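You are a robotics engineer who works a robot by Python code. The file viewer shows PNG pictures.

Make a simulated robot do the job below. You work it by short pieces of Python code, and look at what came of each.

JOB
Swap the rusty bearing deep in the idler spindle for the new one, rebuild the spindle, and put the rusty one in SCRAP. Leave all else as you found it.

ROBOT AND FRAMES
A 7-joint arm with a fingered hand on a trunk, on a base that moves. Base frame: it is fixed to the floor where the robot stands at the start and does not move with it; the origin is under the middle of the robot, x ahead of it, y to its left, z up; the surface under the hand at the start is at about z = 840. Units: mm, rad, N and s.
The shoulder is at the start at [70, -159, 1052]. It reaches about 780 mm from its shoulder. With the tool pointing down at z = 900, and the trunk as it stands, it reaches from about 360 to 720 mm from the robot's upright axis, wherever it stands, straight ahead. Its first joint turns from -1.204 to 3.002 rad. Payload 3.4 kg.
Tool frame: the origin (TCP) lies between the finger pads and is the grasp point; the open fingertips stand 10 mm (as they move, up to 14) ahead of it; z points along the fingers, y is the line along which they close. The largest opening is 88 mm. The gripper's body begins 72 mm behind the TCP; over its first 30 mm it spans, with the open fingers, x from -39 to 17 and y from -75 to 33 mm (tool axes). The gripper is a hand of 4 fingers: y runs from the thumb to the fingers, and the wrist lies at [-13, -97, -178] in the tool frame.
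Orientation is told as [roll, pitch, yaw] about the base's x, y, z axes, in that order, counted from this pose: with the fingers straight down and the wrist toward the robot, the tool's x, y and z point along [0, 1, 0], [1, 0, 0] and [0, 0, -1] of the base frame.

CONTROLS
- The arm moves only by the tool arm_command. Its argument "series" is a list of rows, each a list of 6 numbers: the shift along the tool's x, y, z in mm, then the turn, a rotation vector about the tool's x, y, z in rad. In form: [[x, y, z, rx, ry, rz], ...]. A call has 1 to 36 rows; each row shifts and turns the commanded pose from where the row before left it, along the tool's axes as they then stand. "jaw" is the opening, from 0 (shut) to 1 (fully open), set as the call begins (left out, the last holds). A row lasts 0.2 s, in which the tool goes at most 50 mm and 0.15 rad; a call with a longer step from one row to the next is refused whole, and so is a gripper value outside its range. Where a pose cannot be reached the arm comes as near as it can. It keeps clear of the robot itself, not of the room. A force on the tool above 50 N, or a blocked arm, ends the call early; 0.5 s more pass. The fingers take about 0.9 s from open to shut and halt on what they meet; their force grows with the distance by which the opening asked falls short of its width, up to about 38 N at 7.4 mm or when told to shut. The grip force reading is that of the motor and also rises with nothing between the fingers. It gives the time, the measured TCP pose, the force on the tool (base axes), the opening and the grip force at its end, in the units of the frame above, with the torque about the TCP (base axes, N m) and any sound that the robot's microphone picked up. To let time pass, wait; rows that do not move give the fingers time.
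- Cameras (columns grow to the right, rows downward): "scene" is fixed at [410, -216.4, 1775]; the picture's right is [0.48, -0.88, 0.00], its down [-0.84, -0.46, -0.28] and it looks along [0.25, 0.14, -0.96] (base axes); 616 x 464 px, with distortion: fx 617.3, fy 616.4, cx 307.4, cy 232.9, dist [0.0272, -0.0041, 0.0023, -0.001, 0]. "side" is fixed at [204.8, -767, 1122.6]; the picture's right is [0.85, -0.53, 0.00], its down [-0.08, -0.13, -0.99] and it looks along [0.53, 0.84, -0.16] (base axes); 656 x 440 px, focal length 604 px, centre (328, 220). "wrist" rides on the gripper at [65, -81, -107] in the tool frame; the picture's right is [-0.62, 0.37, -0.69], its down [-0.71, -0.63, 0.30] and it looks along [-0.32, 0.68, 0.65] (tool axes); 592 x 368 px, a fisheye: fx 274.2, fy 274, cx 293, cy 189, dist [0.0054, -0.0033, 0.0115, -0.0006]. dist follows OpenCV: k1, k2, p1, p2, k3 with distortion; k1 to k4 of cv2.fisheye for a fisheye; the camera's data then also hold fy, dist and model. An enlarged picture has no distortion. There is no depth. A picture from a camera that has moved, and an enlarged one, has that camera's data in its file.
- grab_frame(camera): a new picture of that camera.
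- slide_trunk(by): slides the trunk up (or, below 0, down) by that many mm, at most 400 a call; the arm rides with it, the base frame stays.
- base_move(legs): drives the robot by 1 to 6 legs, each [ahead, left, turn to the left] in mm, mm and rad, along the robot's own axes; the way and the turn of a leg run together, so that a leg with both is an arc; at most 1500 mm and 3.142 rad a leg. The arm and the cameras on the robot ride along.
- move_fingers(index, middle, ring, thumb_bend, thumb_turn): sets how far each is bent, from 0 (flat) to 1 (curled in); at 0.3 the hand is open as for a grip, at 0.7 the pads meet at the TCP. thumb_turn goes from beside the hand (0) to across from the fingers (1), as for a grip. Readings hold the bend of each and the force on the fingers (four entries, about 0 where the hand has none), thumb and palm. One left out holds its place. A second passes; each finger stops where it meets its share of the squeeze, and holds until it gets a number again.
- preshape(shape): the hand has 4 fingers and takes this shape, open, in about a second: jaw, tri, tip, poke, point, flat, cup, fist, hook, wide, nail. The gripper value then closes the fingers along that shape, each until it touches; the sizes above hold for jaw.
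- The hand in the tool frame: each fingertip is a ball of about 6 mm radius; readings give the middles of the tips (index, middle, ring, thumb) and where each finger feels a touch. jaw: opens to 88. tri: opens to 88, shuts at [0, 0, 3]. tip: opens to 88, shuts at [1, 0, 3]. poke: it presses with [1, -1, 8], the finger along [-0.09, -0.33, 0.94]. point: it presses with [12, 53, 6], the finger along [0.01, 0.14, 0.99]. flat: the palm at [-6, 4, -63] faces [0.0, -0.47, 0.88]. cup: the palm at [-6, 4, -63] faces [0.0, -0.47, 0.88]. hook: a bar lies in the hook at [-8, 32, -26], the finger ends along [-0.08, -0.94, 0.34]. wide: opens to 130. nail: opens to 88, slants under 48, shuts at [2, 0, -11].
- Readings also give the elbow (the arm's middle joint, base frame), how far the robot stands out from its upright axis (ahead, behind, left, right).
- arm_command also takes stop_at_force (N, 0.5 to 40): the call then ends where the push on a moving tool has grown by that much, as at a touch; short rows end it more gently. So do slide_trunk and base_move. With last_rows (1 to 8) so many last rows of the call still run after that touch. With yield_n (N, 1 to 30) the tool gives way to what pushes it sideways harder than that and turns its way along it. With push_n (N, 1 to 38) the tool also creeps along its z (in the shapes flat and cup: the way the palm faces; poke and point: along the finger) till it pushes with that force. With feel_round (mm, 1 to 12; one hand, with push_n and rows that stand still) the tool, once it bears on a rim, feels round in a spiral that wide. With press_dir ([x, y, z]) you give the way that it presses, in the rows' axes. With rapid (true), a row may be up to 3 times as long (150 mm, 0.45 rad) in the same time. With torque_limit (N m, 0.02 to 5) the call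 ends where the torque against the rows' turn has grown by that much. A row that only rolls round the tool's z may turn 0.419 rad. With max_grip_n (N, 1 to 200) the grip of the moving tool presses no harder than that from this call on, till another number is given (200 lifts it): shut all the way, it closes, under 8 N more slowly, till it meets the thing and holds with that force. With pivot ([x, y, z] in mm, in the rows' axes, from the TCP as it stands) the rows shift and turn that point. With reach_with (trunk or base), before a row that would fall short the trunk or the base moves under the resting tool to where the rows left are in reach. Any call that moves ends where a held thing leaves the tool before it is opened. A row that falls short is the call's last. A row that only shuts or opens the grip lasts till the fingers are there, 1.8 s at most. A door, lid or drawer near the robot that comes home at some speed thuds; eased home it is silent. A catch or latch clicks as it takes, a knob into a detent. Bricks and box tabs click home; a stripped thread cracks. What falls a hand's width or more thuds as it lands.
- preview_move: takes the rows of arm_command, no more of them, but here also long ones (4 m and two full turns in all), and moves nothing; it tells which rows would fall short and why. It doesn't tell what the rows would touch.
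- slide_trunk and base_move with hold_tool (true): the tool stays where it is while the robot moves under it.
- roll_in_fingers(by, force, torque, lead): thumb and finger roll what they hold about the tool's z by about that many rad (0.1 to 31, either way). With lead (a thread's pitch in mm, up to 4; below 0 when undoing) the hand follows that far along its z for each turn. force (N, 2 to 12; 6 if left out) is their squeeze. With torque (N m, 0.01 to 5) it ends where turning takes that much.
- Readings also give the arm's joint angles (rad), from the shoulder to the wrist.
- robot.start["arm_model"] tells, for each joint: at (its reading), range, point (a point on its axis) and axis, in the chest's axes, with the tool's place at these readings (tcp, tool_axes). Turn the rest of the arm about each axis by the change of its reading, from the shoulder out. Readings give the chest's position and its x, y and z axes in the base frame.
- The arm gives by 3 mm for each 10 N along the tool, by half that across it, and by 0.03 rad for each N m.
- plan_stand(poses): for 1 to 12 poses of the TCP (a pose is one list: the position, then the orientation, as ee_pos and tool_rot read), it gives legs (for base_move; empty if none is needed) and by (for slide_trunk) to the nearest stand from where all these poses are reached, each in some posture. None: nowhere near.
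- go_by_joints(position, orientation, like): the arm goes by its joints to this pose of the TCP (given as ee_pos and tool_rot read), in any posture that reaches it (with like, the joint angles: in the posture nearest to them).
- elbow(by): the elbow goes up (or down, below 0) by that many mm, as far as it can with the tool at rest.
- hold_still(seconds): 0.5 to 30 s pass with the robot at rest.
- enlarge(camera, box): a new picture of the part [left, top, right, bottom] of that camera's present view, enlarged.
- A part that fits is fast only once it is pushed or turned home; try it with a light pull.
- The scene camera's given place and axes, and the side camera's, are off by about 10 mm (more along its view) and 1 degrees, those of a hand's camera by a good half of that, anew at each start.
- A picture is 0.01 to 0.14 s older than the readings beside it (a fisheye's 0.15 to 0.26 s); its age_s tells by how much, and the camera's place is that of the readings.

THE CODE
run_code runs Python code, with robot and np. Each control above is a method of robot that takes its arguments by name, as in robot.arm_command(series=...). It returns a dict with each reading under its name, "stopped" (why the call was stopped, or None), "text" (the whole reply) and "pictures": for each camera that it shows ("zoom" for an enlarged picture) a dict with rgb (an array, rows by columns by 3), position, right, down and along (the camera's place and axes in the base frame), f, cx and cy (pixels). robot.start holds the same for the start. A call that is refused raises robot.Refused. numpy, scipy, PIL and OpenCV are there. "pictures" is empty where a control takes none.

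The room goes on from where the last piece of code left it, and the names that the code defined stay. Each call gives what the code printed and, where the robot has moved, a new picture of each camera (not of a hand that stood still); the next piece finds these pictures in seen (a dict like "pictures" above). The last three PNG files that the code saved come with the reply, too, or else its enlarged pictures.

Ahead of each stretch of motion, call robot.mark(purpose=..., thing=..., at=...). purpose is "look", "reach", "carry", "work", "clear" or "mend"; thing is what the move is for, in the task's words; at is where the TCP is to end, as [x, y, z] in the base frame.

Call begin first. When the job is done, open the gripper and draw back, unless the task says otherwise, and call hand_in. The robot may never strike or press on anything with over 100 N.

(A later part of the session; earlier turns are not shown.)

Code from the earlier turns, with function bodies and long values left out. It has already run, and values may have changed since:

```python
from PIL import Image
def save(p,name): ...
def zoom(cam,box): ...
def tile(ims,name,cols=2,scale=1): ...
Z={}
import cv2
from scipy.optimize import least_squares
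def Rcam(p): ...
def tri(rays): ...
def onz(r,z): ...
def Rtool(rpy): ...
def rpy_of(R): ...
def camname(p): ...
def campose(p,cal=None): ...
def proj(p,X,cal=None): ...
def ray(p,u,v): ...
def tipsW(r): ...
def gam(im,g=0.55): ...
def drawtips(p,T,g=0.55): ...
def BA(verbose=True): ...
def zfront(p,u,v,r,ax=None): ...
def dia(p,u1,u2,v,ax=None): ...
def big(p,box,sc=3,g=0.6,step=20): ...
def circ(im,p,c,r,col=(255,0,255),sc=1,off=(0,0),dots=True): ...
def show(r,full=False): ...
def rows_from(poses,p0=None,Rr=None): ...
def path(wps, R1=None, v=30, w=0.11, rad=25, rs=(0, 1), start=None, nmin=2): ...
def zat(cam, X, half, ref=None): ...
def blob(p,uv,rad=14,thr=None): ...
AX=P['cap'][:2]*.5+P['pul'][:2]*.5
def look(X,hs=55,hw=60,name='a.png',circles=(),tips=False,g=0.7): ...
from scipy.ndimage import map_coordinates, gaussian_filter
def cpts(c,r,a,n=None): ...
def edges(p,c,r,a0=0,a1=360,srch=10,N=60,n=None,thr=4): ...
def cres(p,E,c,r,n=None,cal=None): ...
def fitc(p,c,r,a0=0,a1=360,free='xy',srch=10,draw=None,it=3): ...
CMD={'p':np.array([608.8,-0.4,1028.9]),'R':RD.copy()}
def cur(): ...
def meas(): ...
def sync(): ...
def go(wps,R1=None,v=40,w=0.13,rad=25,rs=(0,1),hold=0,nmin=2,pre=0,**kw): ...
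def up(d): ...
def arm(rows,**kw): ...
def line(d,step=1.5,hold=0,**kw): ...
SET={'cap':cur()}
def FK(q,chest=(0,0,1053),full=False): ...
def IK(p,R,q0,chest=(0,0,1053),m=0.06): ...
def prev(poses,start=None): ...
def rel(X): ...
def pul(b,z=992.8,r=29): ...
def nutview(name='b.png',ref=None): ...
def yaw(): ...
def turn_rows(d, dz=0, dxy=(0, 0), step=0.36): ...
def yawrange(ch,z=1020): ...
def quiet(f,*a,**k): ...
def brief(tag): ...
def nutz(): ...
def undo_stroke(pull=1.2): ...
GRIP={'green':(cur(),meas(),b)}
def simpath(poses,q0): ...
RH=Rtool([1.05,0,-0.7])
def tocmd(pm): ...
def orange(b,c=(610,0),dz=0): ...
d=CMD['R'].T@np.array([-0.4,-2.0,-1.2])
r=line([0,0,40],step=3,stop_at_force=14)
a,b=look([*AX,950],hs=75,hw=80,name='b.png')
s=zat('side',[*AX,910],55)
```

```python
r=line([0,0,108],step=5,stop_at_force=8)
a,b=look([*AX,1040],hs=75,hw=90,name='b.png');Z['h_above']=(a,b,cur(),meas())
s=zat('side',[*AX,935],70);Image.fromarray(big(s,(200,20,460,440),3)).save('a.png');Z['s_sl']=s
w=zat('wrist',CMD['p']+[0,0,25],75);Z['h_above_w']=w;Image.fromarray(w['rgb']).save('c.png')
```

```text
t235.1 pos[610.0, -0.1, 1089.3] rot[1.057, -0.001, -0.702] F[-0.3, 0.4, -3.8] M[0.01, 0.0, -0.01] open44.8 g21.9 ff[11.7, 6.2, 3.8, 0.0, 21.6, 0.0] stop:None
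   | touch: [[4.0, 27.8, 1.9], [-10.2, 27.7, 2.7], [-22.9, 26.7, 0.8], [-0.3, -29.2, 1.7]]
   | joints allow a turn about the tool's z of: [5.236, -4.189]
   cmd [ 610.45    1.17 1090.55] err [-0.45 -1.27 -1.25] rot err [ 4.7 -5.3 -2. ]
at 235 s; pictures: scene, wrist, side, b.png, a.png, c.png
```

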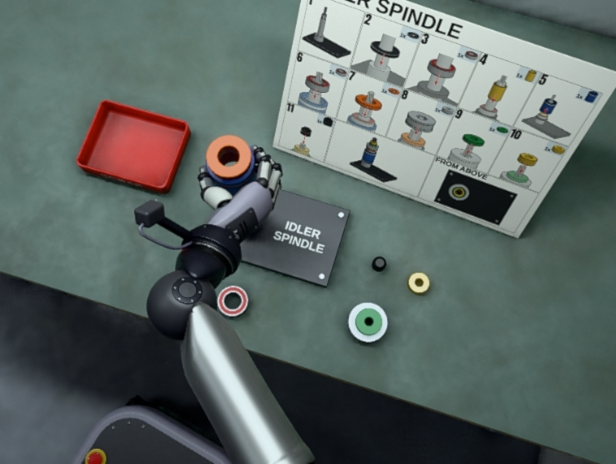

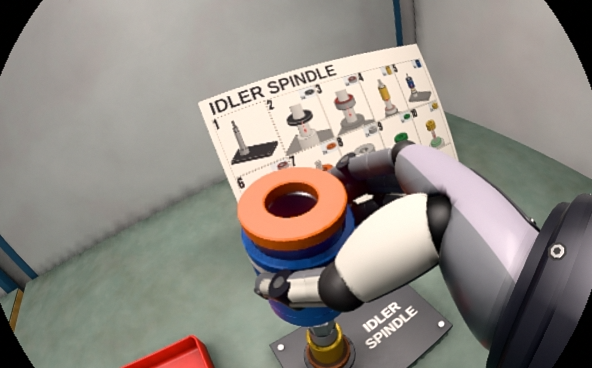

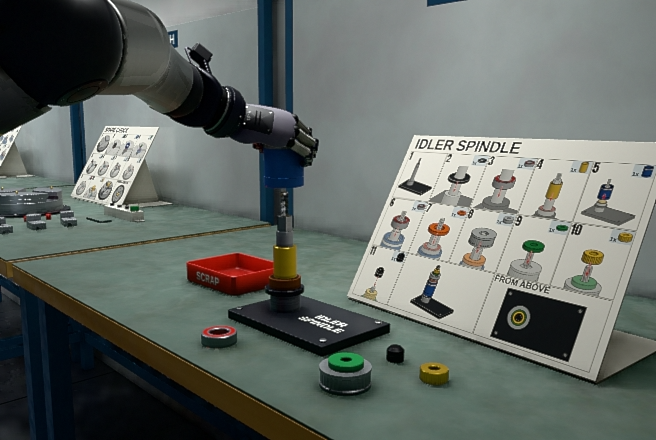

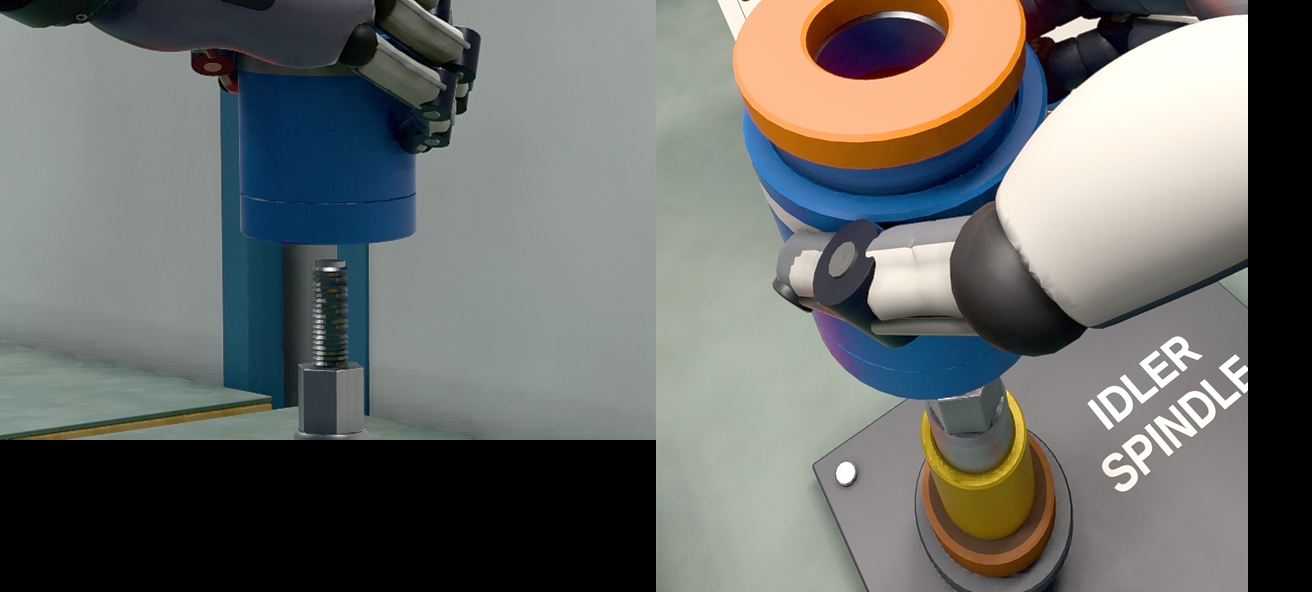

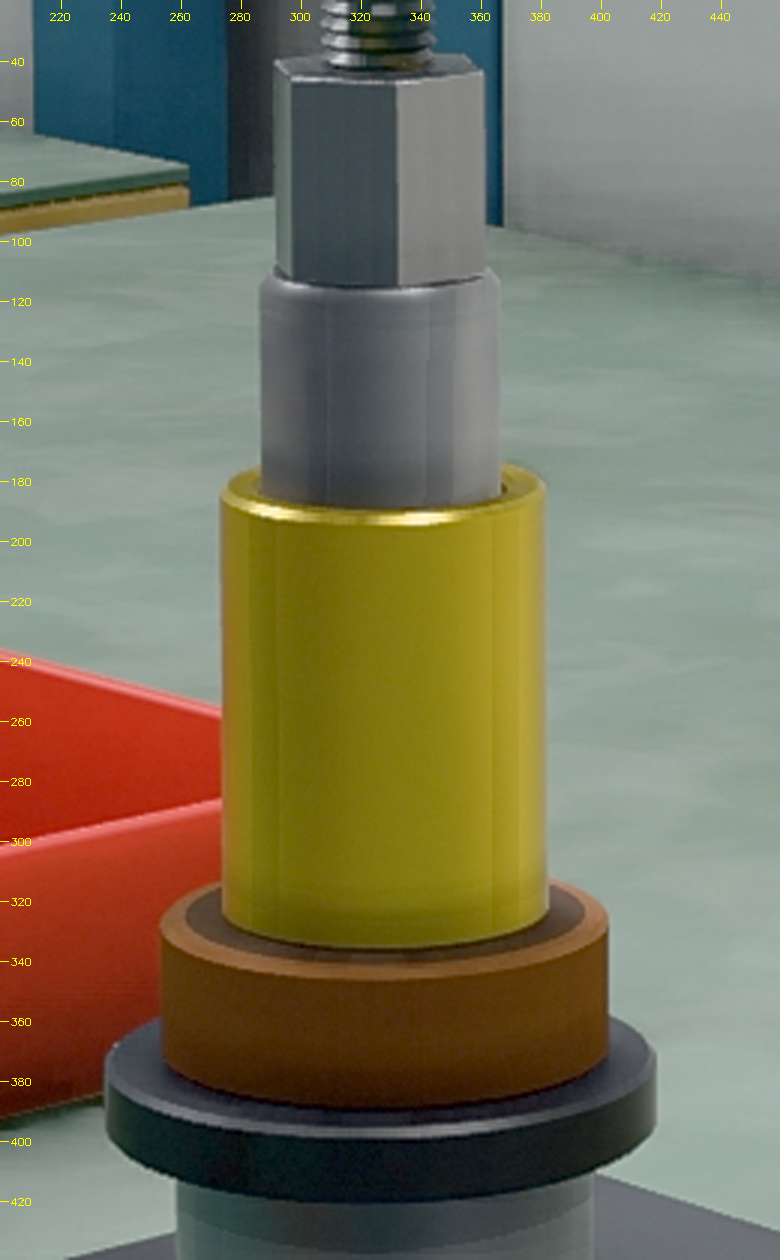

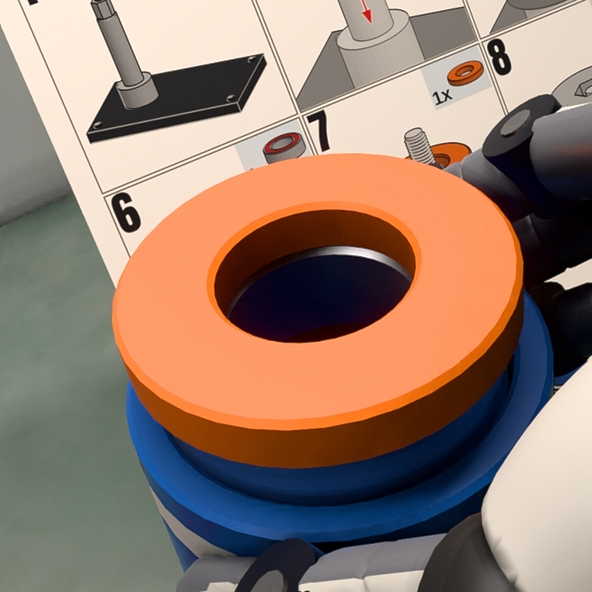

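```python
ps=path([[606,7,1102],[560,75,1085],[505,140,990],[505,140,904]],v=28,rad=[8,50,50]);print(len(ps),robot.preview_move(series=rows_from(ps))['text'])
r=arm(rows_from(ps))
r=line([0,0,-14],step=1.2,stop_at_force=4.5)
SET['housing']=cur()
a,b=look([505,140,890],hs=70,hw=90);Z['h_set']=(a,b,meas())
```

```text
15 every row is in reach
fingertips at the last pose, as now bent (base frame): [[532.0, 125.0, 906.0], [528.0, 119.0, 893.0], [521.0, 113.0, 884.0], [483.0, 162.0, 902.0]]
t238.5 pos[504.5, 142.2, 904.1] rot[1.057, -0.001, -0.702] F[-0.3, -0.5, -3.8] M[0.0, -0.03, -0.01] open44.6 g22.2 ff[11.5, 6.4, 3.6, 0.0, 21.4, 0.0] stop:None
   | touch: [[4.1, 27.5, 2.7], [-8.7, 28.0, 3.4], [-22.7, 26.0, 0.7], [-1.2, -29.1, 2.5]]
   | joints allow a turn about the tool's z of: [6.283, -2.443]
   cmd [505. 140. 904.] err [-0.5  2.2  0.1] rot err [ 4.7 -5.3 -2. ]
t241.7 pos[506.8, 140.8, 892.8] rot[1.055, 0.002, -0.701] F[-0.7, -0.7, -1.7] M[-0.05, 0.02, 0.02] open44.6 g22.5 ff[11.4, 6.4, 4.1, 0.0, 21.7, 0.0] stop:stopped in row 12: the force on the tool changed by as much as was asked; the commanded pose now lies on the row's line, as far along as the tool got
   | touch: [[6.2, 28.3, 1.7], [-8.9, 27.6, 3.6], [-22.4, 27.7, 0.7], [-0.6, -29.0, 1.0]]
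   | joints allow a turn about the tool's z of: [6.283, -2.269]
   | stopped in row 12: the force on the tool changed by as much as was asked; the commanded pose now lies on the row's line, as far along as the tool got
   cmd (on line) [505.  140.  892.8] off 2.0
at 242 s; pictures: scene, wrist, side, a.png
```

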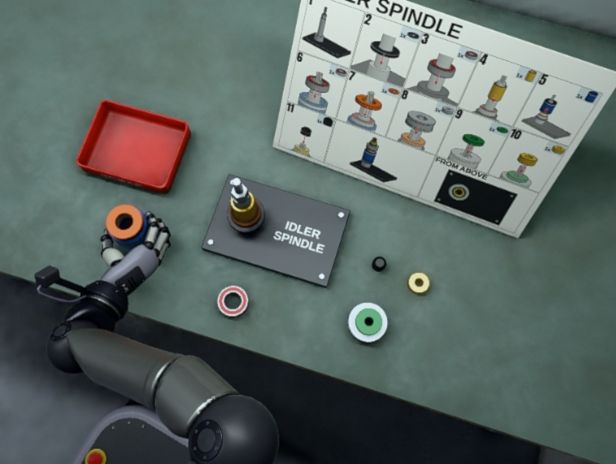

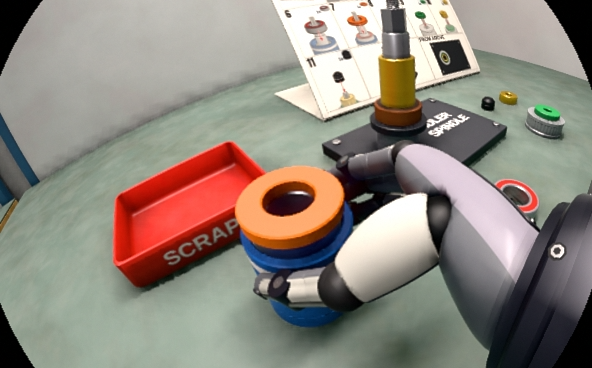

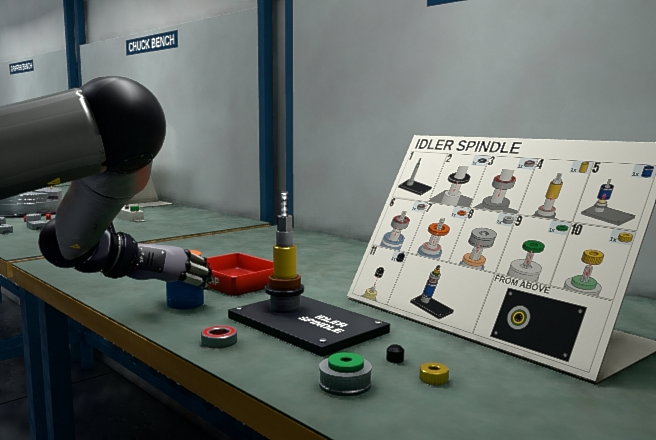

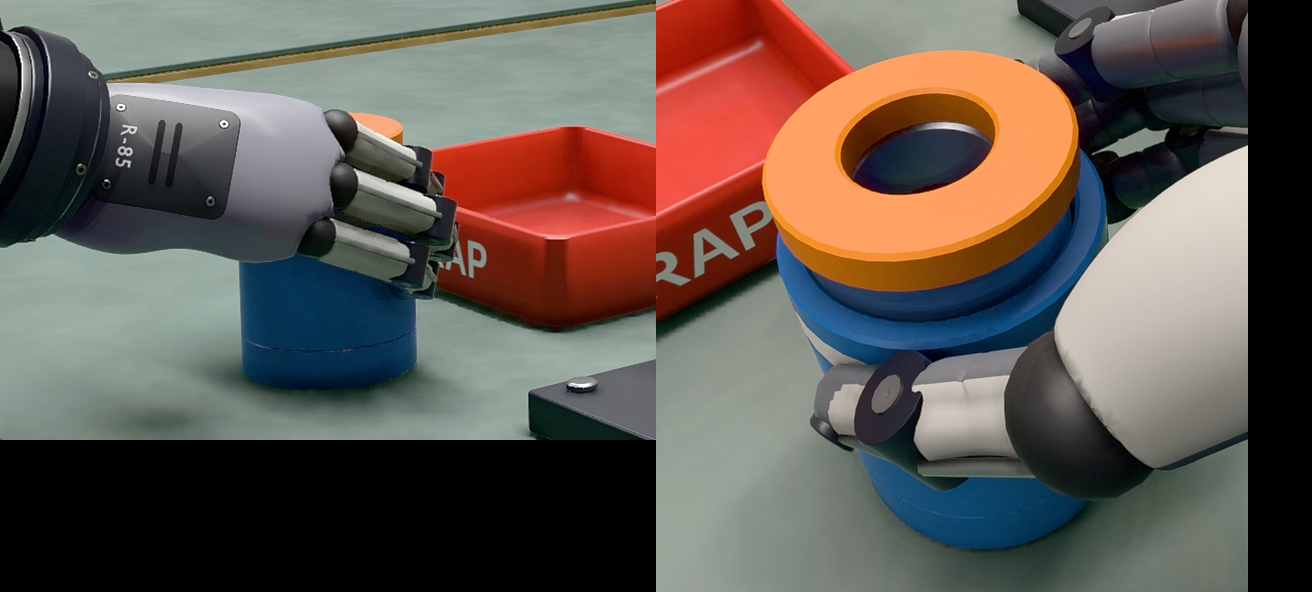

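```python
robot.mark(purpose='clear',thing='blue housing',at=[469,97,925])
r=arm([[0]*6],jaw=0.95)
a,b=look([505,140,890],hs=70,hw=90,name='b.png');Z['h_rel']=(a,b,meas())
GS=np.array([610.2,0.0,937.5])
robot.mark(purpose='reach',thing='yellow sleeve',at=list(GS))
r=go([CMD['p']-70*RH[:,2],GS-72*RH[:,2],GS-48*RH[:,2]],v=35,rad=[25,22])
a,b=look([*AX,935],hs=75,hw=80)
def sleeve(b,c=(610,0),z=947.3):
    x,e,n=fitc(b,[*c,z],17,a0=100,a1=290,free='xy',srch=12);print('   sleeve',x,e,n,'vs TCP',x[:3]-meas()[0]);return x
im=b['rgb'].copy()
for z,rr in((947.3,17),(902,17),(901.3,23.5),(886.3,29),(969,12.5)): circ(im,b,[610,0,z],rr,(0,255,255))
Image.fromarray(cv2.resize(im,None,fx=2,fy=2,interpolation=cv2.INTER_CUBIC)).save('c.png')
```

```text
t246.8 pos[506.4, 141.0, 893.2] rot[1.055, 0.0, -0.701] F[0.1, 0.3, -0.5] M[-0.01, -0.02, 0.0] open78.7 g0.1 ff[0.0, 0.0, 0.0, 0.0, 0.0, 0.1] stop:None
   | mean force: [0.02, 0.08, -0.16]
   | joints allow a turn about the tool's z of: [6.283, -2.269]
   cmd [505.  140.  892.8] err [1.4 1.  0.4] rot err [ 3.8 -3.2 -1. ]
t249.4 pos[583.8, -31.1, 959.5] rot[1.055, 0.002, -0.701] F[0.3, 0.4, 0.1] M[-0.03, 0.0, -0.03] open78.7 g0.0 ff[0.0, 0.0, 0.0, 0.0, 0.0, 0.1] stop:None
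   | joints allow a turn about the tool's z of: [5.411, -6.109]
   cmd [583.38 -31.85 961.38] err [ 0.42  0.75 -1.88] rot err [ 5.1 -1.7 -1. ]
at 249 s; pictures: scene, wrist, side, b.png, a.png, c.png
```

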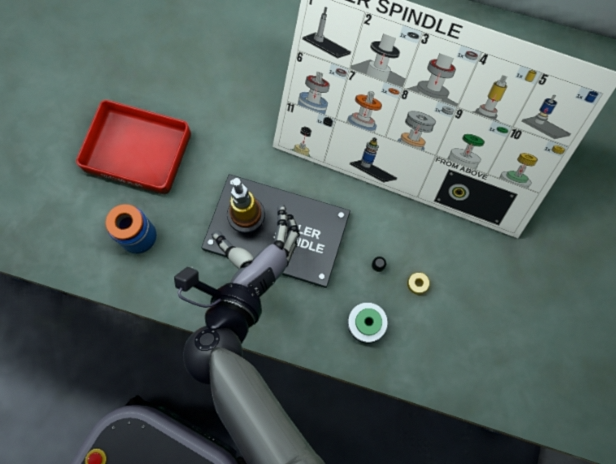

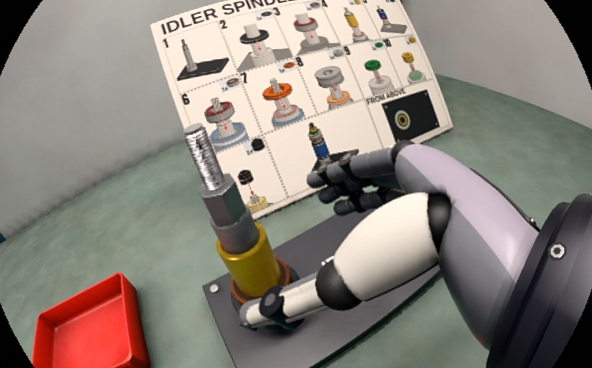

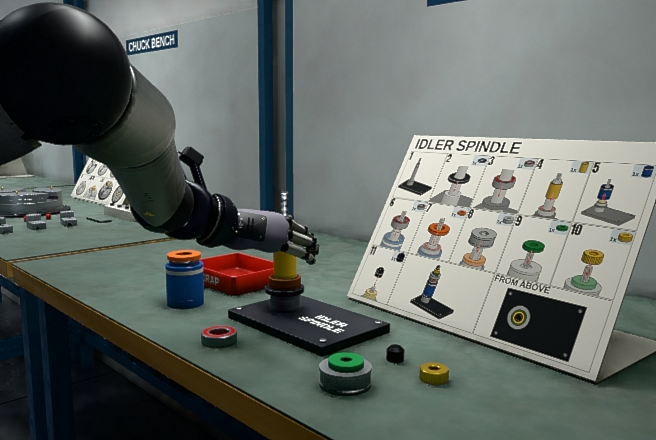

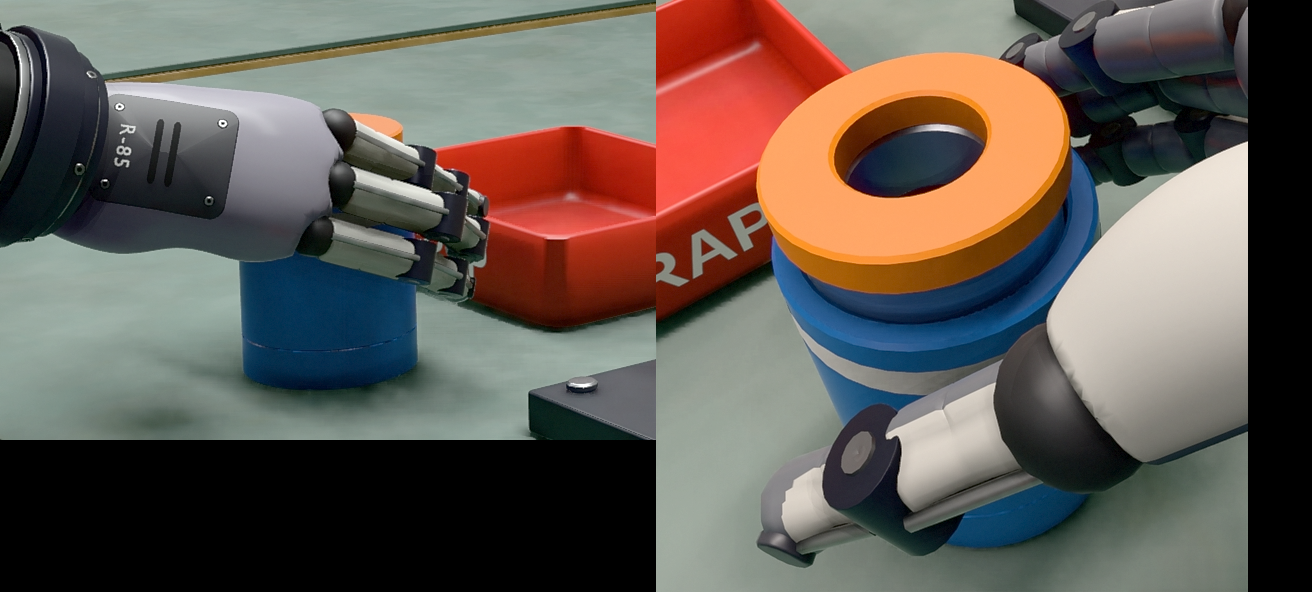

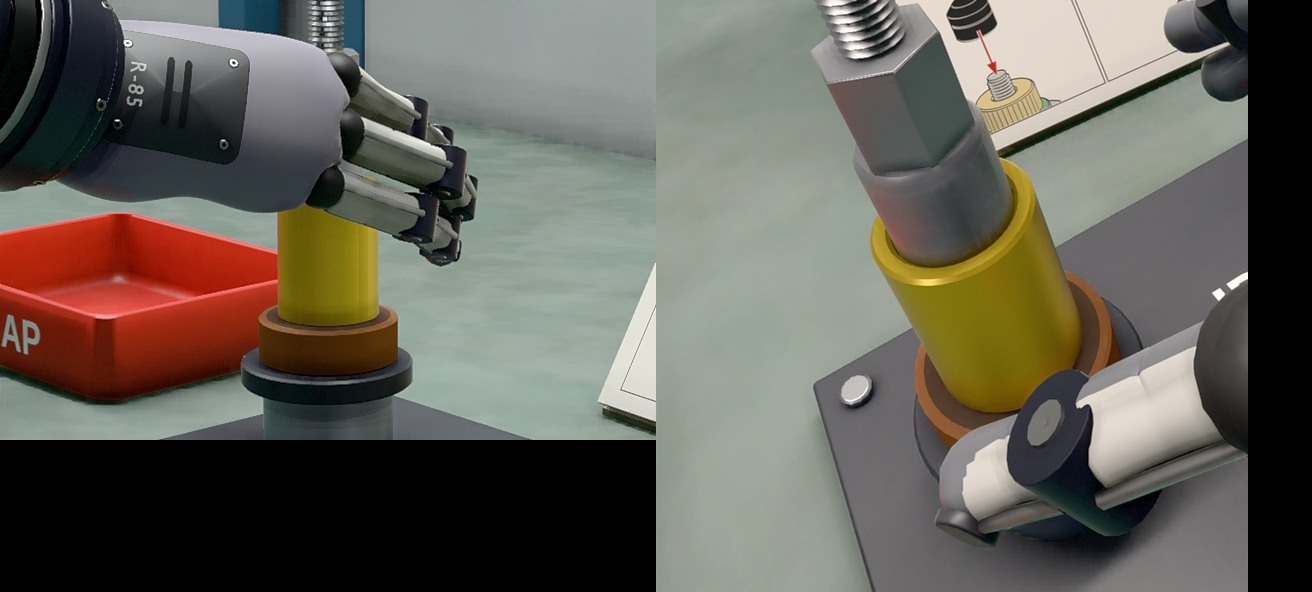

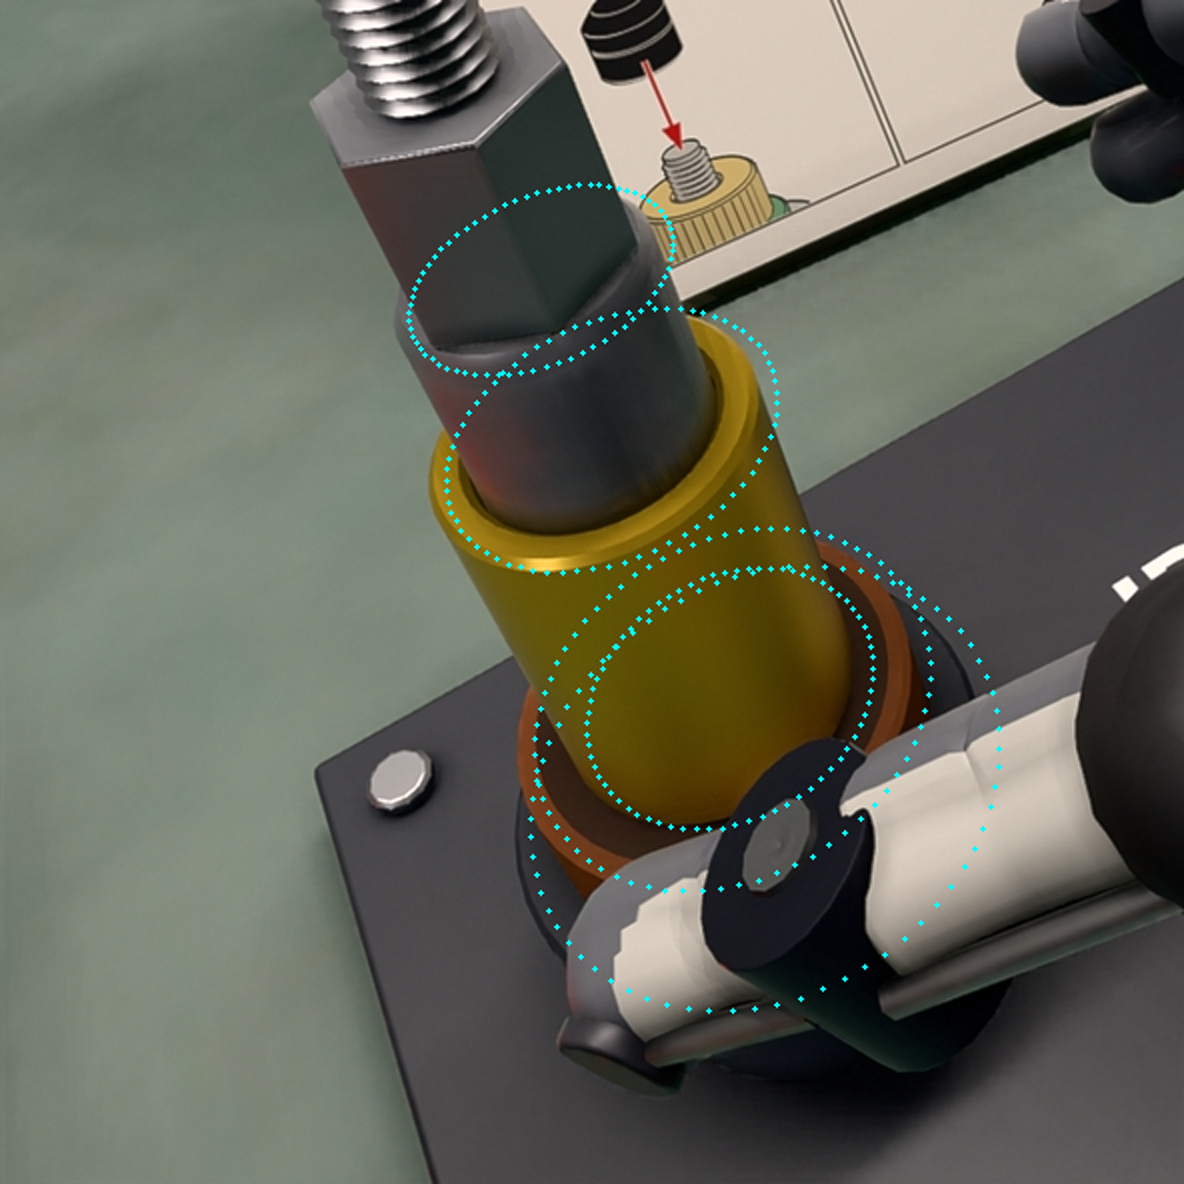

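```python
def sil(p,c,r,z0,z1,n=(0,0,1),srch=14,draw=None,N=24,sides=(-1,1),thr=3,it=3):
    # silhouette planes of a cylinder -> normal of the plane through camera and axis, and distance
    o,R=campose(p);c=np.array(c,float);n=np.array(n,float)/np.linalg.norm(n)
    im=gaussian_filter(p['rgb'].astype(float),(1,1,0));Ns=[];info=[]
    v=c-o;v-=n*(v@n);D=np.linalg.norm(v);v/=D;w=np.cross(v,n)
    for sg in sides:
        zz=(z0[0 if sg<0 else 1],z1[0 if sg<0 else 1]) if np.ndim(z0) else (z0,z1)
        off=r*(sg*w*np.sqrt(1-(r/D)**2)-v*r/D)
        X=np.array([c+n*(z-c[2])/n[2]+off for z in np.linspace(*zz,N)]);uv=proj(p,X)
        t=uv[-1]-uv[0];t/=np.linalg.norm(t);m=np.array([t[1],-t[0]]);tt=(uv-uv[0])@t
        s=np.arange(-srch,srch+.01,.25);G=[]
        for q_ in uv:
            xy=q_+s[:,None]*m
            pr=np.stack([map_coordinates(im[:,:,k],[xy[:,1],xy[:,0]],order=1,mode='nearest') for k in range(3)],1)
            g=np.linalg.norm(pr[4:]-pr[:-4],axis=1)
            if q_.min()<0 or q_[0]>im.shape[1] or q_[1]>im.shape[0]: g*=0
            G.append(g)
        G=np.array(G);Gn=G/(G.max(1,keepdims=True)+6);ss=s[2:-2];f=tt/tt[-1];best=(-1,0,0)
        A=np.arange(0,len(ss));
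        for a_ in A[::1]:
            B=np.arange(max(0,a_-28),min(len(ss),a_+29));I=np.rint(a_+(B[:,None]-a_)*f).astype(int);sc=Gn[np.arange(N),I].sum(1);j=sc.argmax()
            if sc[j]>best[0]: best=(sc[j],a_,B[j])
        I=np.rint(best[1]+(best[2]-best[1])*f).astype(int);pts=[]
        for k,i in enumerate(I):
            lo=max(0,i-6);g=G[k,lo:i+7];j=g.argmax()
            if g[j]>thr and 0<j<len(g)-1:
                dd=(g[j-1]-g[j+1])/(2*(g[j-1]-2*g[j]+g[j+1])-1e-9);pts.append((tt[k],ss[lo+j]+dd*.25))
        pts=np.array(pts);fit=least_squares(lambda y:y[0]+y[1]*pts[:,0]/tt[-1]-pts[:,1],[ss[best[1]],ss[best[2]]-ss[best[1]]],loss='cauchy',f_scale=.4)
        e0=uv[0]+m*fit.x[0];e1=uv[-1]+m*(fit.x[0]+fit.x[1]);info.append((len(pts),round(float(np.median(abs(fit.fun))),2)))
        if draw is not None:
            for a_,b_ in pts: q_=uv[0]+t*a_+m*b_;cv2.circle(draw,(int(round(q_[0])),int(round(q_[1]))),1,(255,0,255),-1)
        nn=np.cross(ray(p,*e0)[1],ray(p,*e1)[1]);nn/=np.linalg.norm(nn);Ns.append(nn*np.sign(nn@w))
    mid=Ns[0]+Ns[-1];mid/=np.linalg.norm(mid);half=np.arccos(np.clip(Ns[0]@Ns[-1],-1,1))/2
    return dict(o=o,n=mid,D=r/np.sin(half) if half>0 else None,w=w,v=v,info=info,Ns=Ns)
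def lat(S,z,ax=None):
    # how far to the right (as that camera sees it) the fitted axis lies from the point (ax, z)
    X=np.array([*(AX if ax is None else ax),z]);return -((X-S['o'])@S['n'])/(S['w']@S['n'])
def axpt(S,z):
    n=S['n'];d=S['v']-n*(S['v']@n);d/=np.linalg.norm(d);u=np.cross(n,d);X=S['o']+d*S['D'];return X+u*(z-X[2])/u[2]
im=b['rgb'].copy();S1=sil(b,[610,1,930],17,908,944,draw=im);print(S1['info'],axpt(S1,910),axpt(S1,940))
Image.fromarray(im).save('c.png')
r=go([[609.6,0.0,938.0]],v=16,jaw=0.64)
r=arm([[0]*6],jaw=0,max_grip_n=12)
a,b=look([*AX,935],hs=75,hw=80);GRIP['sleeve']=(cur(),meas(),a,b)
```

```text
[(24, 0.19), (24, 0.17)] [613.44   2.38 910.  ] [613.47   2.18 940.  ]
t250.6 pos[611.7, 0.2, 936.4] rot[1.055, 0.002, -0.701] F[0.5, -0.4, -0.3] M[0.05, -0.02, 0.05] open56.6 g0.1 ff[0.1, 0.0, 0.0, 0.0, 0.0, 0.0] stop:None
   | joints allow a turn about the tool's z of: [5.411, -6.283]
   cmd [609.6  -0.  938. ] err [ 2.1  0.2 -1.6] rot err [ 5.1 -1.7 -1. ]
t252.5 pos[612.0, -0.1, 936.5] rot[1.055, 0.0, -0.701] F[1.2, -0.9, 0.5] M[-0.04, -0.02, 0.04] open28.0 g11.9 ff[6.5, 3.9, 2.6, 0.0, 11.4, 0.1] stop:None
   | mean force: [0.53, -0.39, -0.04]
   | touch: [[5.4, 15.1, 1.9], [-8.7, 16.4, 2.9], [-22.7, 13.5, 1.7], [-0.4, -18.0, 0.7]]
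   | joints allow a turn about the tool's z of: [5.411, -6.283]
   cmd [609.6  -0.  938. ] err [ 2.4 -0.1 -1.5] rot err [ 3.8 -3.2 -1. ]
at 253 s; pictures: scene, wrist, side, c.png, a.png
```

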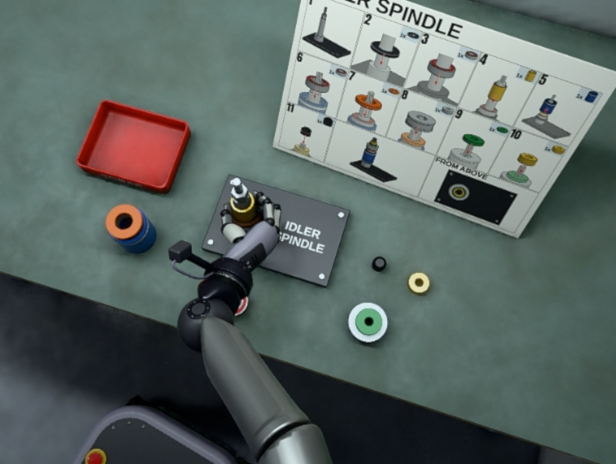

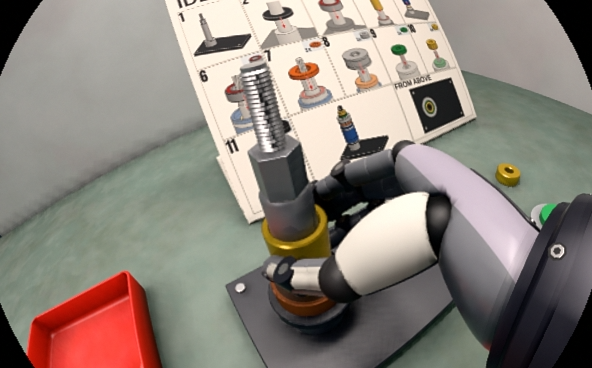

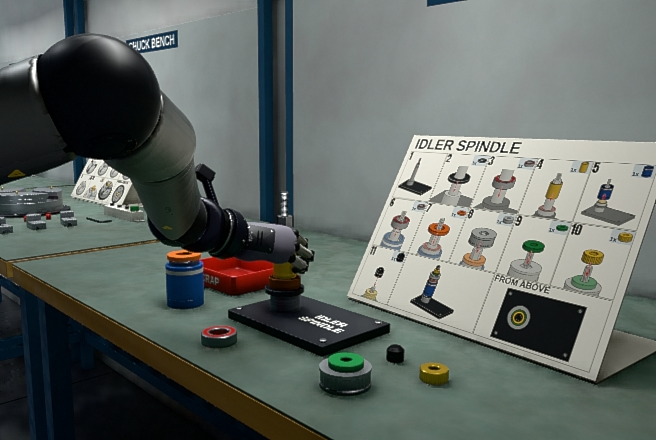

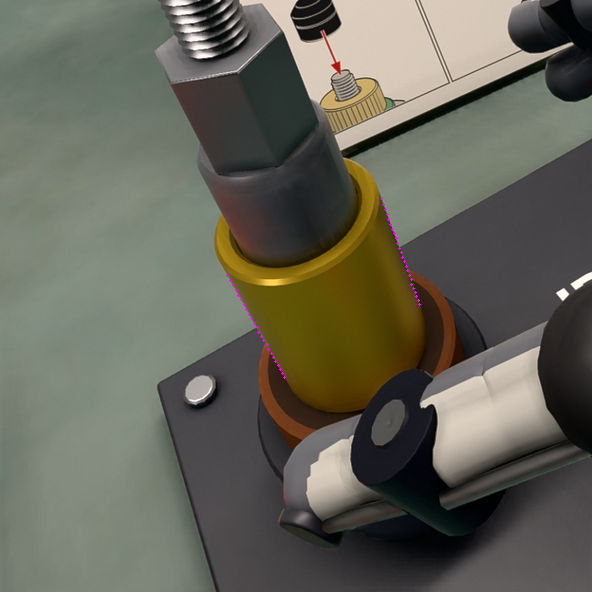

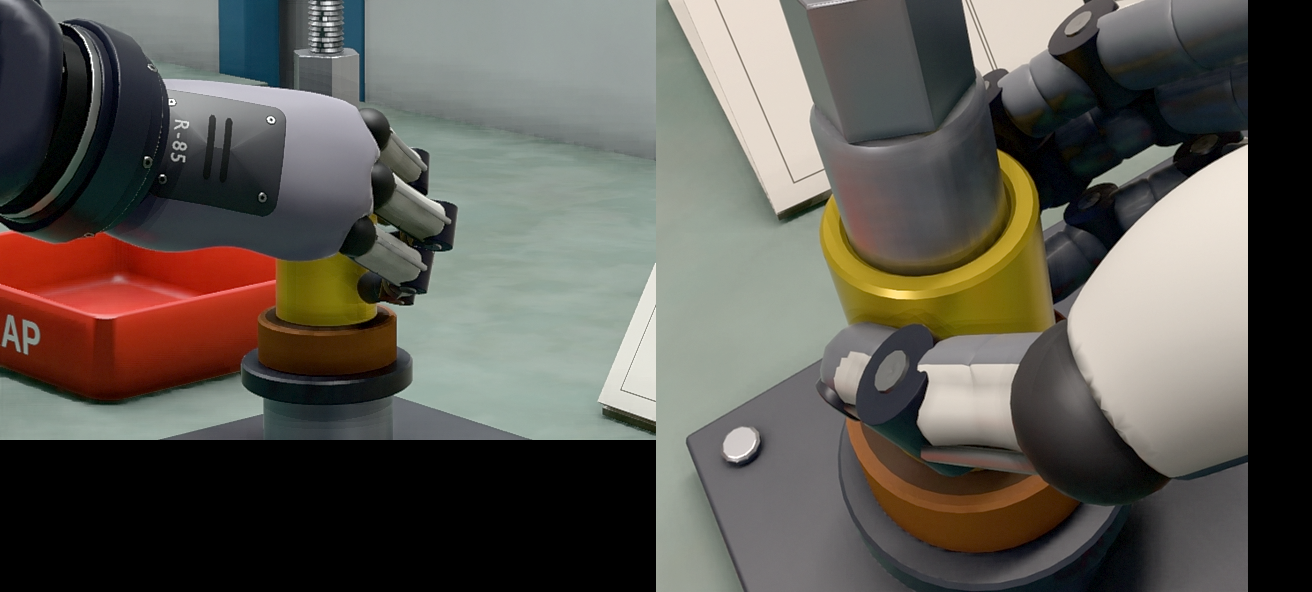

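```python
robot.mark(purpose='carry',thing='yellow sleeve',at=[485,52,875])
r=line([0,0,134],step=5,stop_at_force=8)
a,b=look([*AX,1040],hs=70,hw=80);Z['sl_above']=(a,b,cur(),meas())
s=zat('side',[*AX,925],62);Image.fromarray(big(s,(190,20,470,440),3)).save('b.png');Z['s_bare']=s
```

```text
t258.4 pos[610.4, -0.9, 1072.3] rot[1.058, 0.002, -0.701] F[-0.7, 0.6, -2.0] M[0.0, -0.01, -0.01] open25.4 g12.5 ff[6.4, 3.7, 1.7, 0.0, 11.4, 0.0] stop:None
   | touch: [[3.4, 14.9, 3.1], [-9.7, 14.8, 3.1], [-20.7, 11.5, 2.3], [0.6, -18.4, 1.6]]
   | joints allow a turn about the tool's z of: [5.236, -1.396]
   cmd [ 609.6    0.  1072. ] err [ 0.8 -0.9  0.3] rot err [ 7.4 -3.6 -1. ]
at 258 s; pictures: scene, wrist, side, a.png, b.png
```

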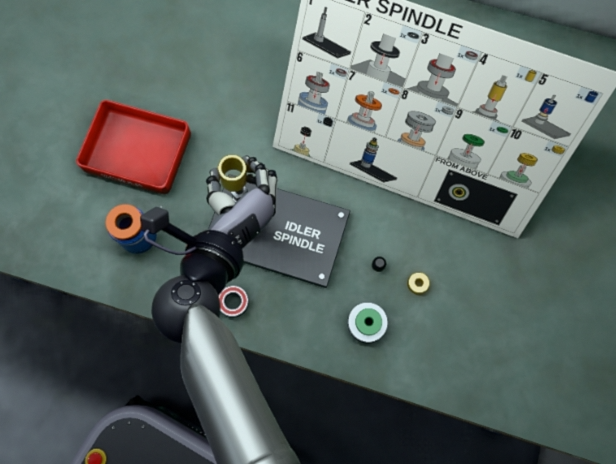

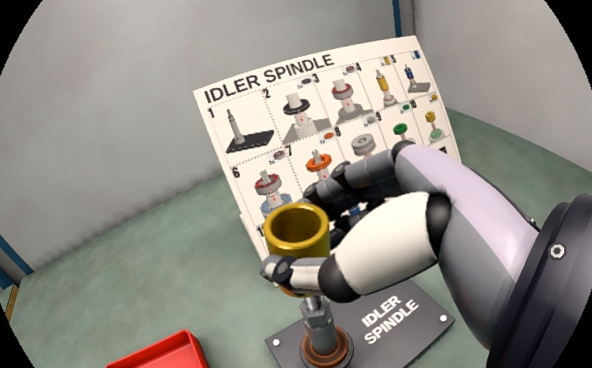

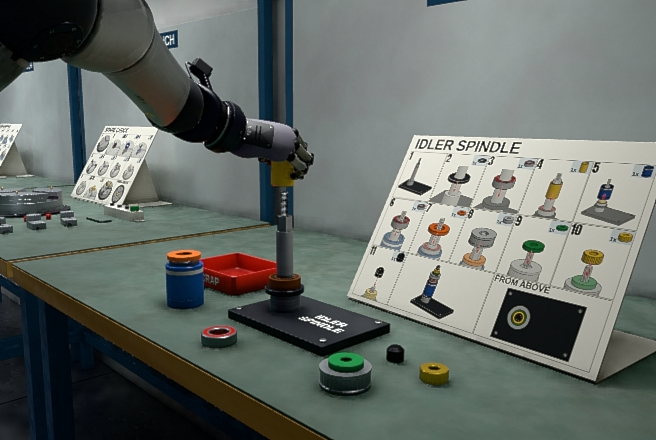

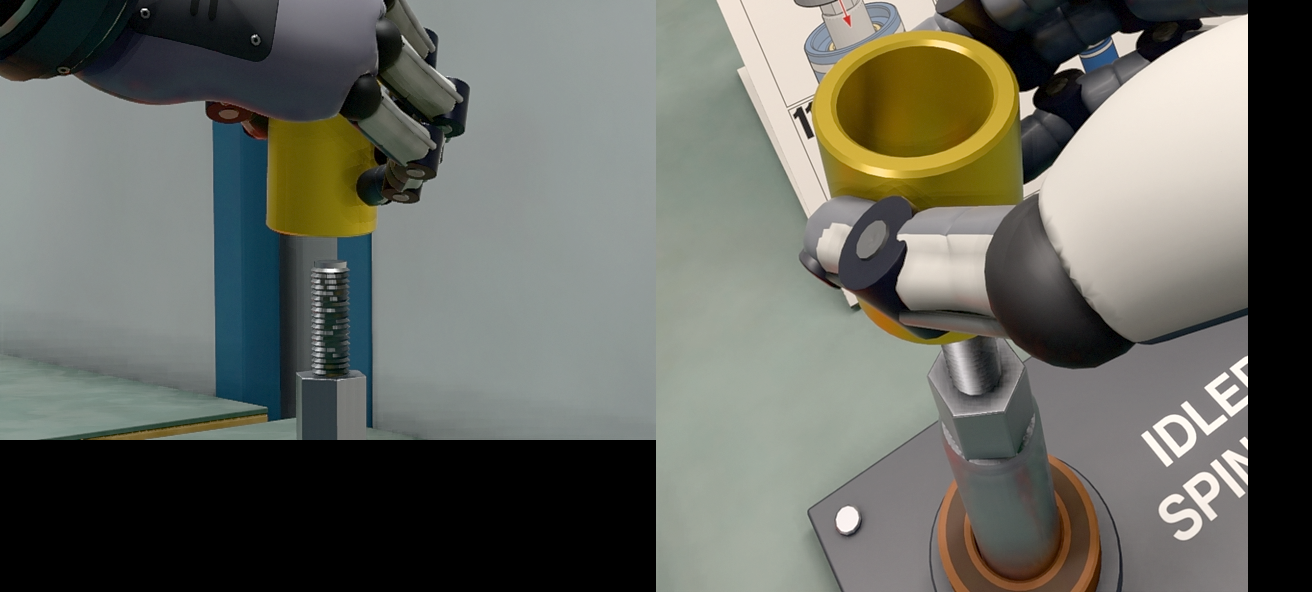

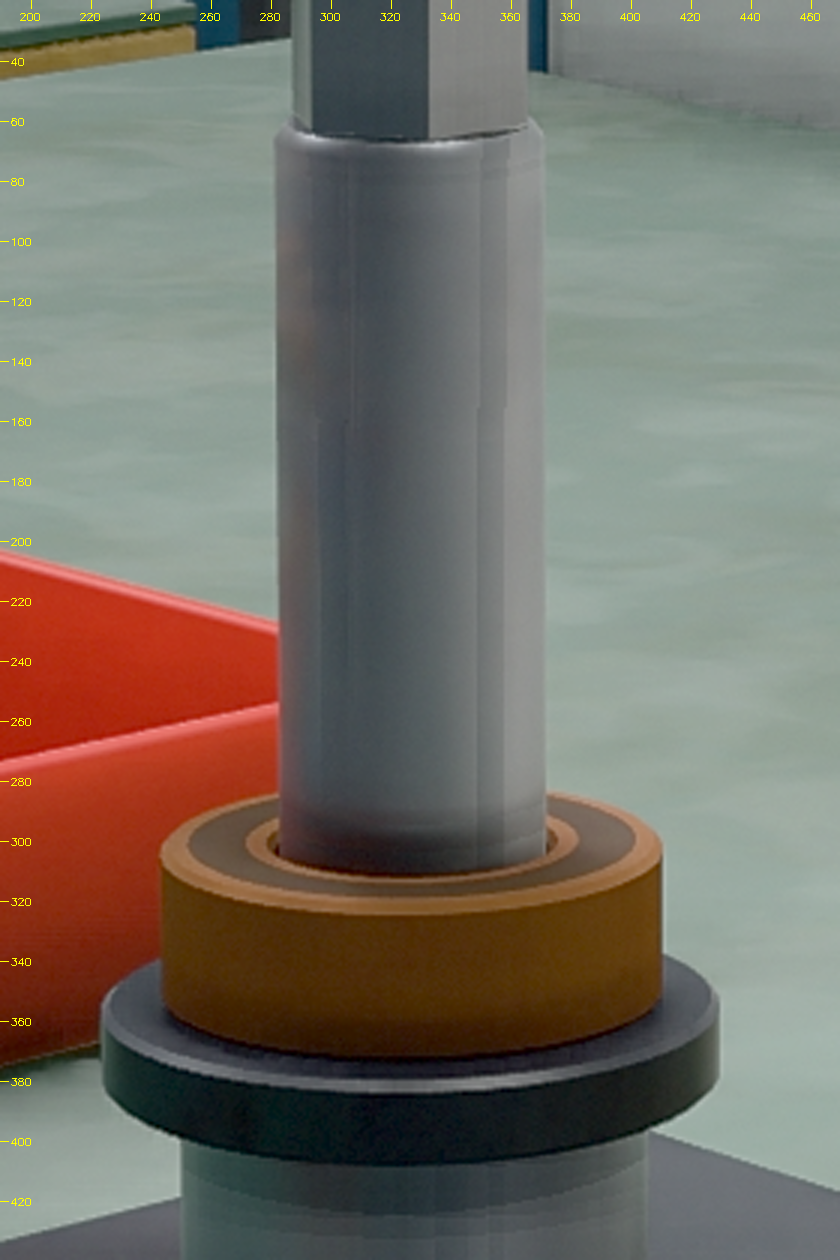

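```python
robot.mark(purpose='carry',thing='yellow sleeve',at=[470,62,876])
ps=path([[603,3,1085],[535,35,1060],[470,62,965],[470,62,884]],v=35,rad=[8,50,50]);print(len(ps),robot.preview_move(series=rows_from(ps))['text'])
r=arm(rows_from(ps))
r=line([0,0,-13],step=1.2,stop_at_force=3)
SET['sleeve']=cur()
a,b=look([470,62,870],hs=70,hw=80);Z['sl_set']=(a,b,meas())
```

```text
12 every row is in reach
fingertips at the last pose, as now bent (base frame): [[488.0, 55.0, 885.0], [484.0, 48.0, 874.0], [475.0, 43.0, 863.0], [456.0, 79.0, 883.0]]
t261.3 pos[470.6, 61.5, 884.9] rot[1.058, 0.0, -0.701] F[-0.6, 0.1, -2.3] M[0.01, -0.01, -0.01] open25.8 g12.1 ff[6.1, 3.4, 2.4, 0.1, 11.5, 0.1] stop:None
   | touch: [[4.0, 14.3, 1.5], [-8.6, 15.0, 4.0], [-22.1, 13.3, 2.4], [-1.0, -18.6, 2.0]]
   | joints allow a turn about the tool's z of: [6.283, -2.269]
   cmd [470.  62. 884.] err [ 0.6 -0.5  0.9] rot err [ 6.1 -5.2 -1. ]
t263.8 pos[470.1, 61.5, 874.3] rot[1.055, -0.001, -0.702] F[0.2, -0.1, 1.0] M[0.0, -0.01, 0.0] open26.1 g11.8 ff[7.1, 3.4, 2.6, 0.0, 11.7, 0.0] stop:stopped in row 10: the force on the tool changed by as much as was asked; the commanded pose now lies on the row's line, as far along as the tool got
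   | touch: [[4.1, 13.4, 2.5], [-9.0, 15.6, 3.1], [-22.3, 12.5, 2.2], [0.5, -18.0, 1.2]]
   | joints allow a turn about the tool's z of: [6.283, -2.094]
   | stopped in row 10: the force on the tool changed by as much as was asked; the commanded pose now lies on the row's line, as far along as the tool got
   cmd (on line) [470.   62.  874.3] off 0.5
at 264 s; pictures: scene, wrist, side, a.png
```

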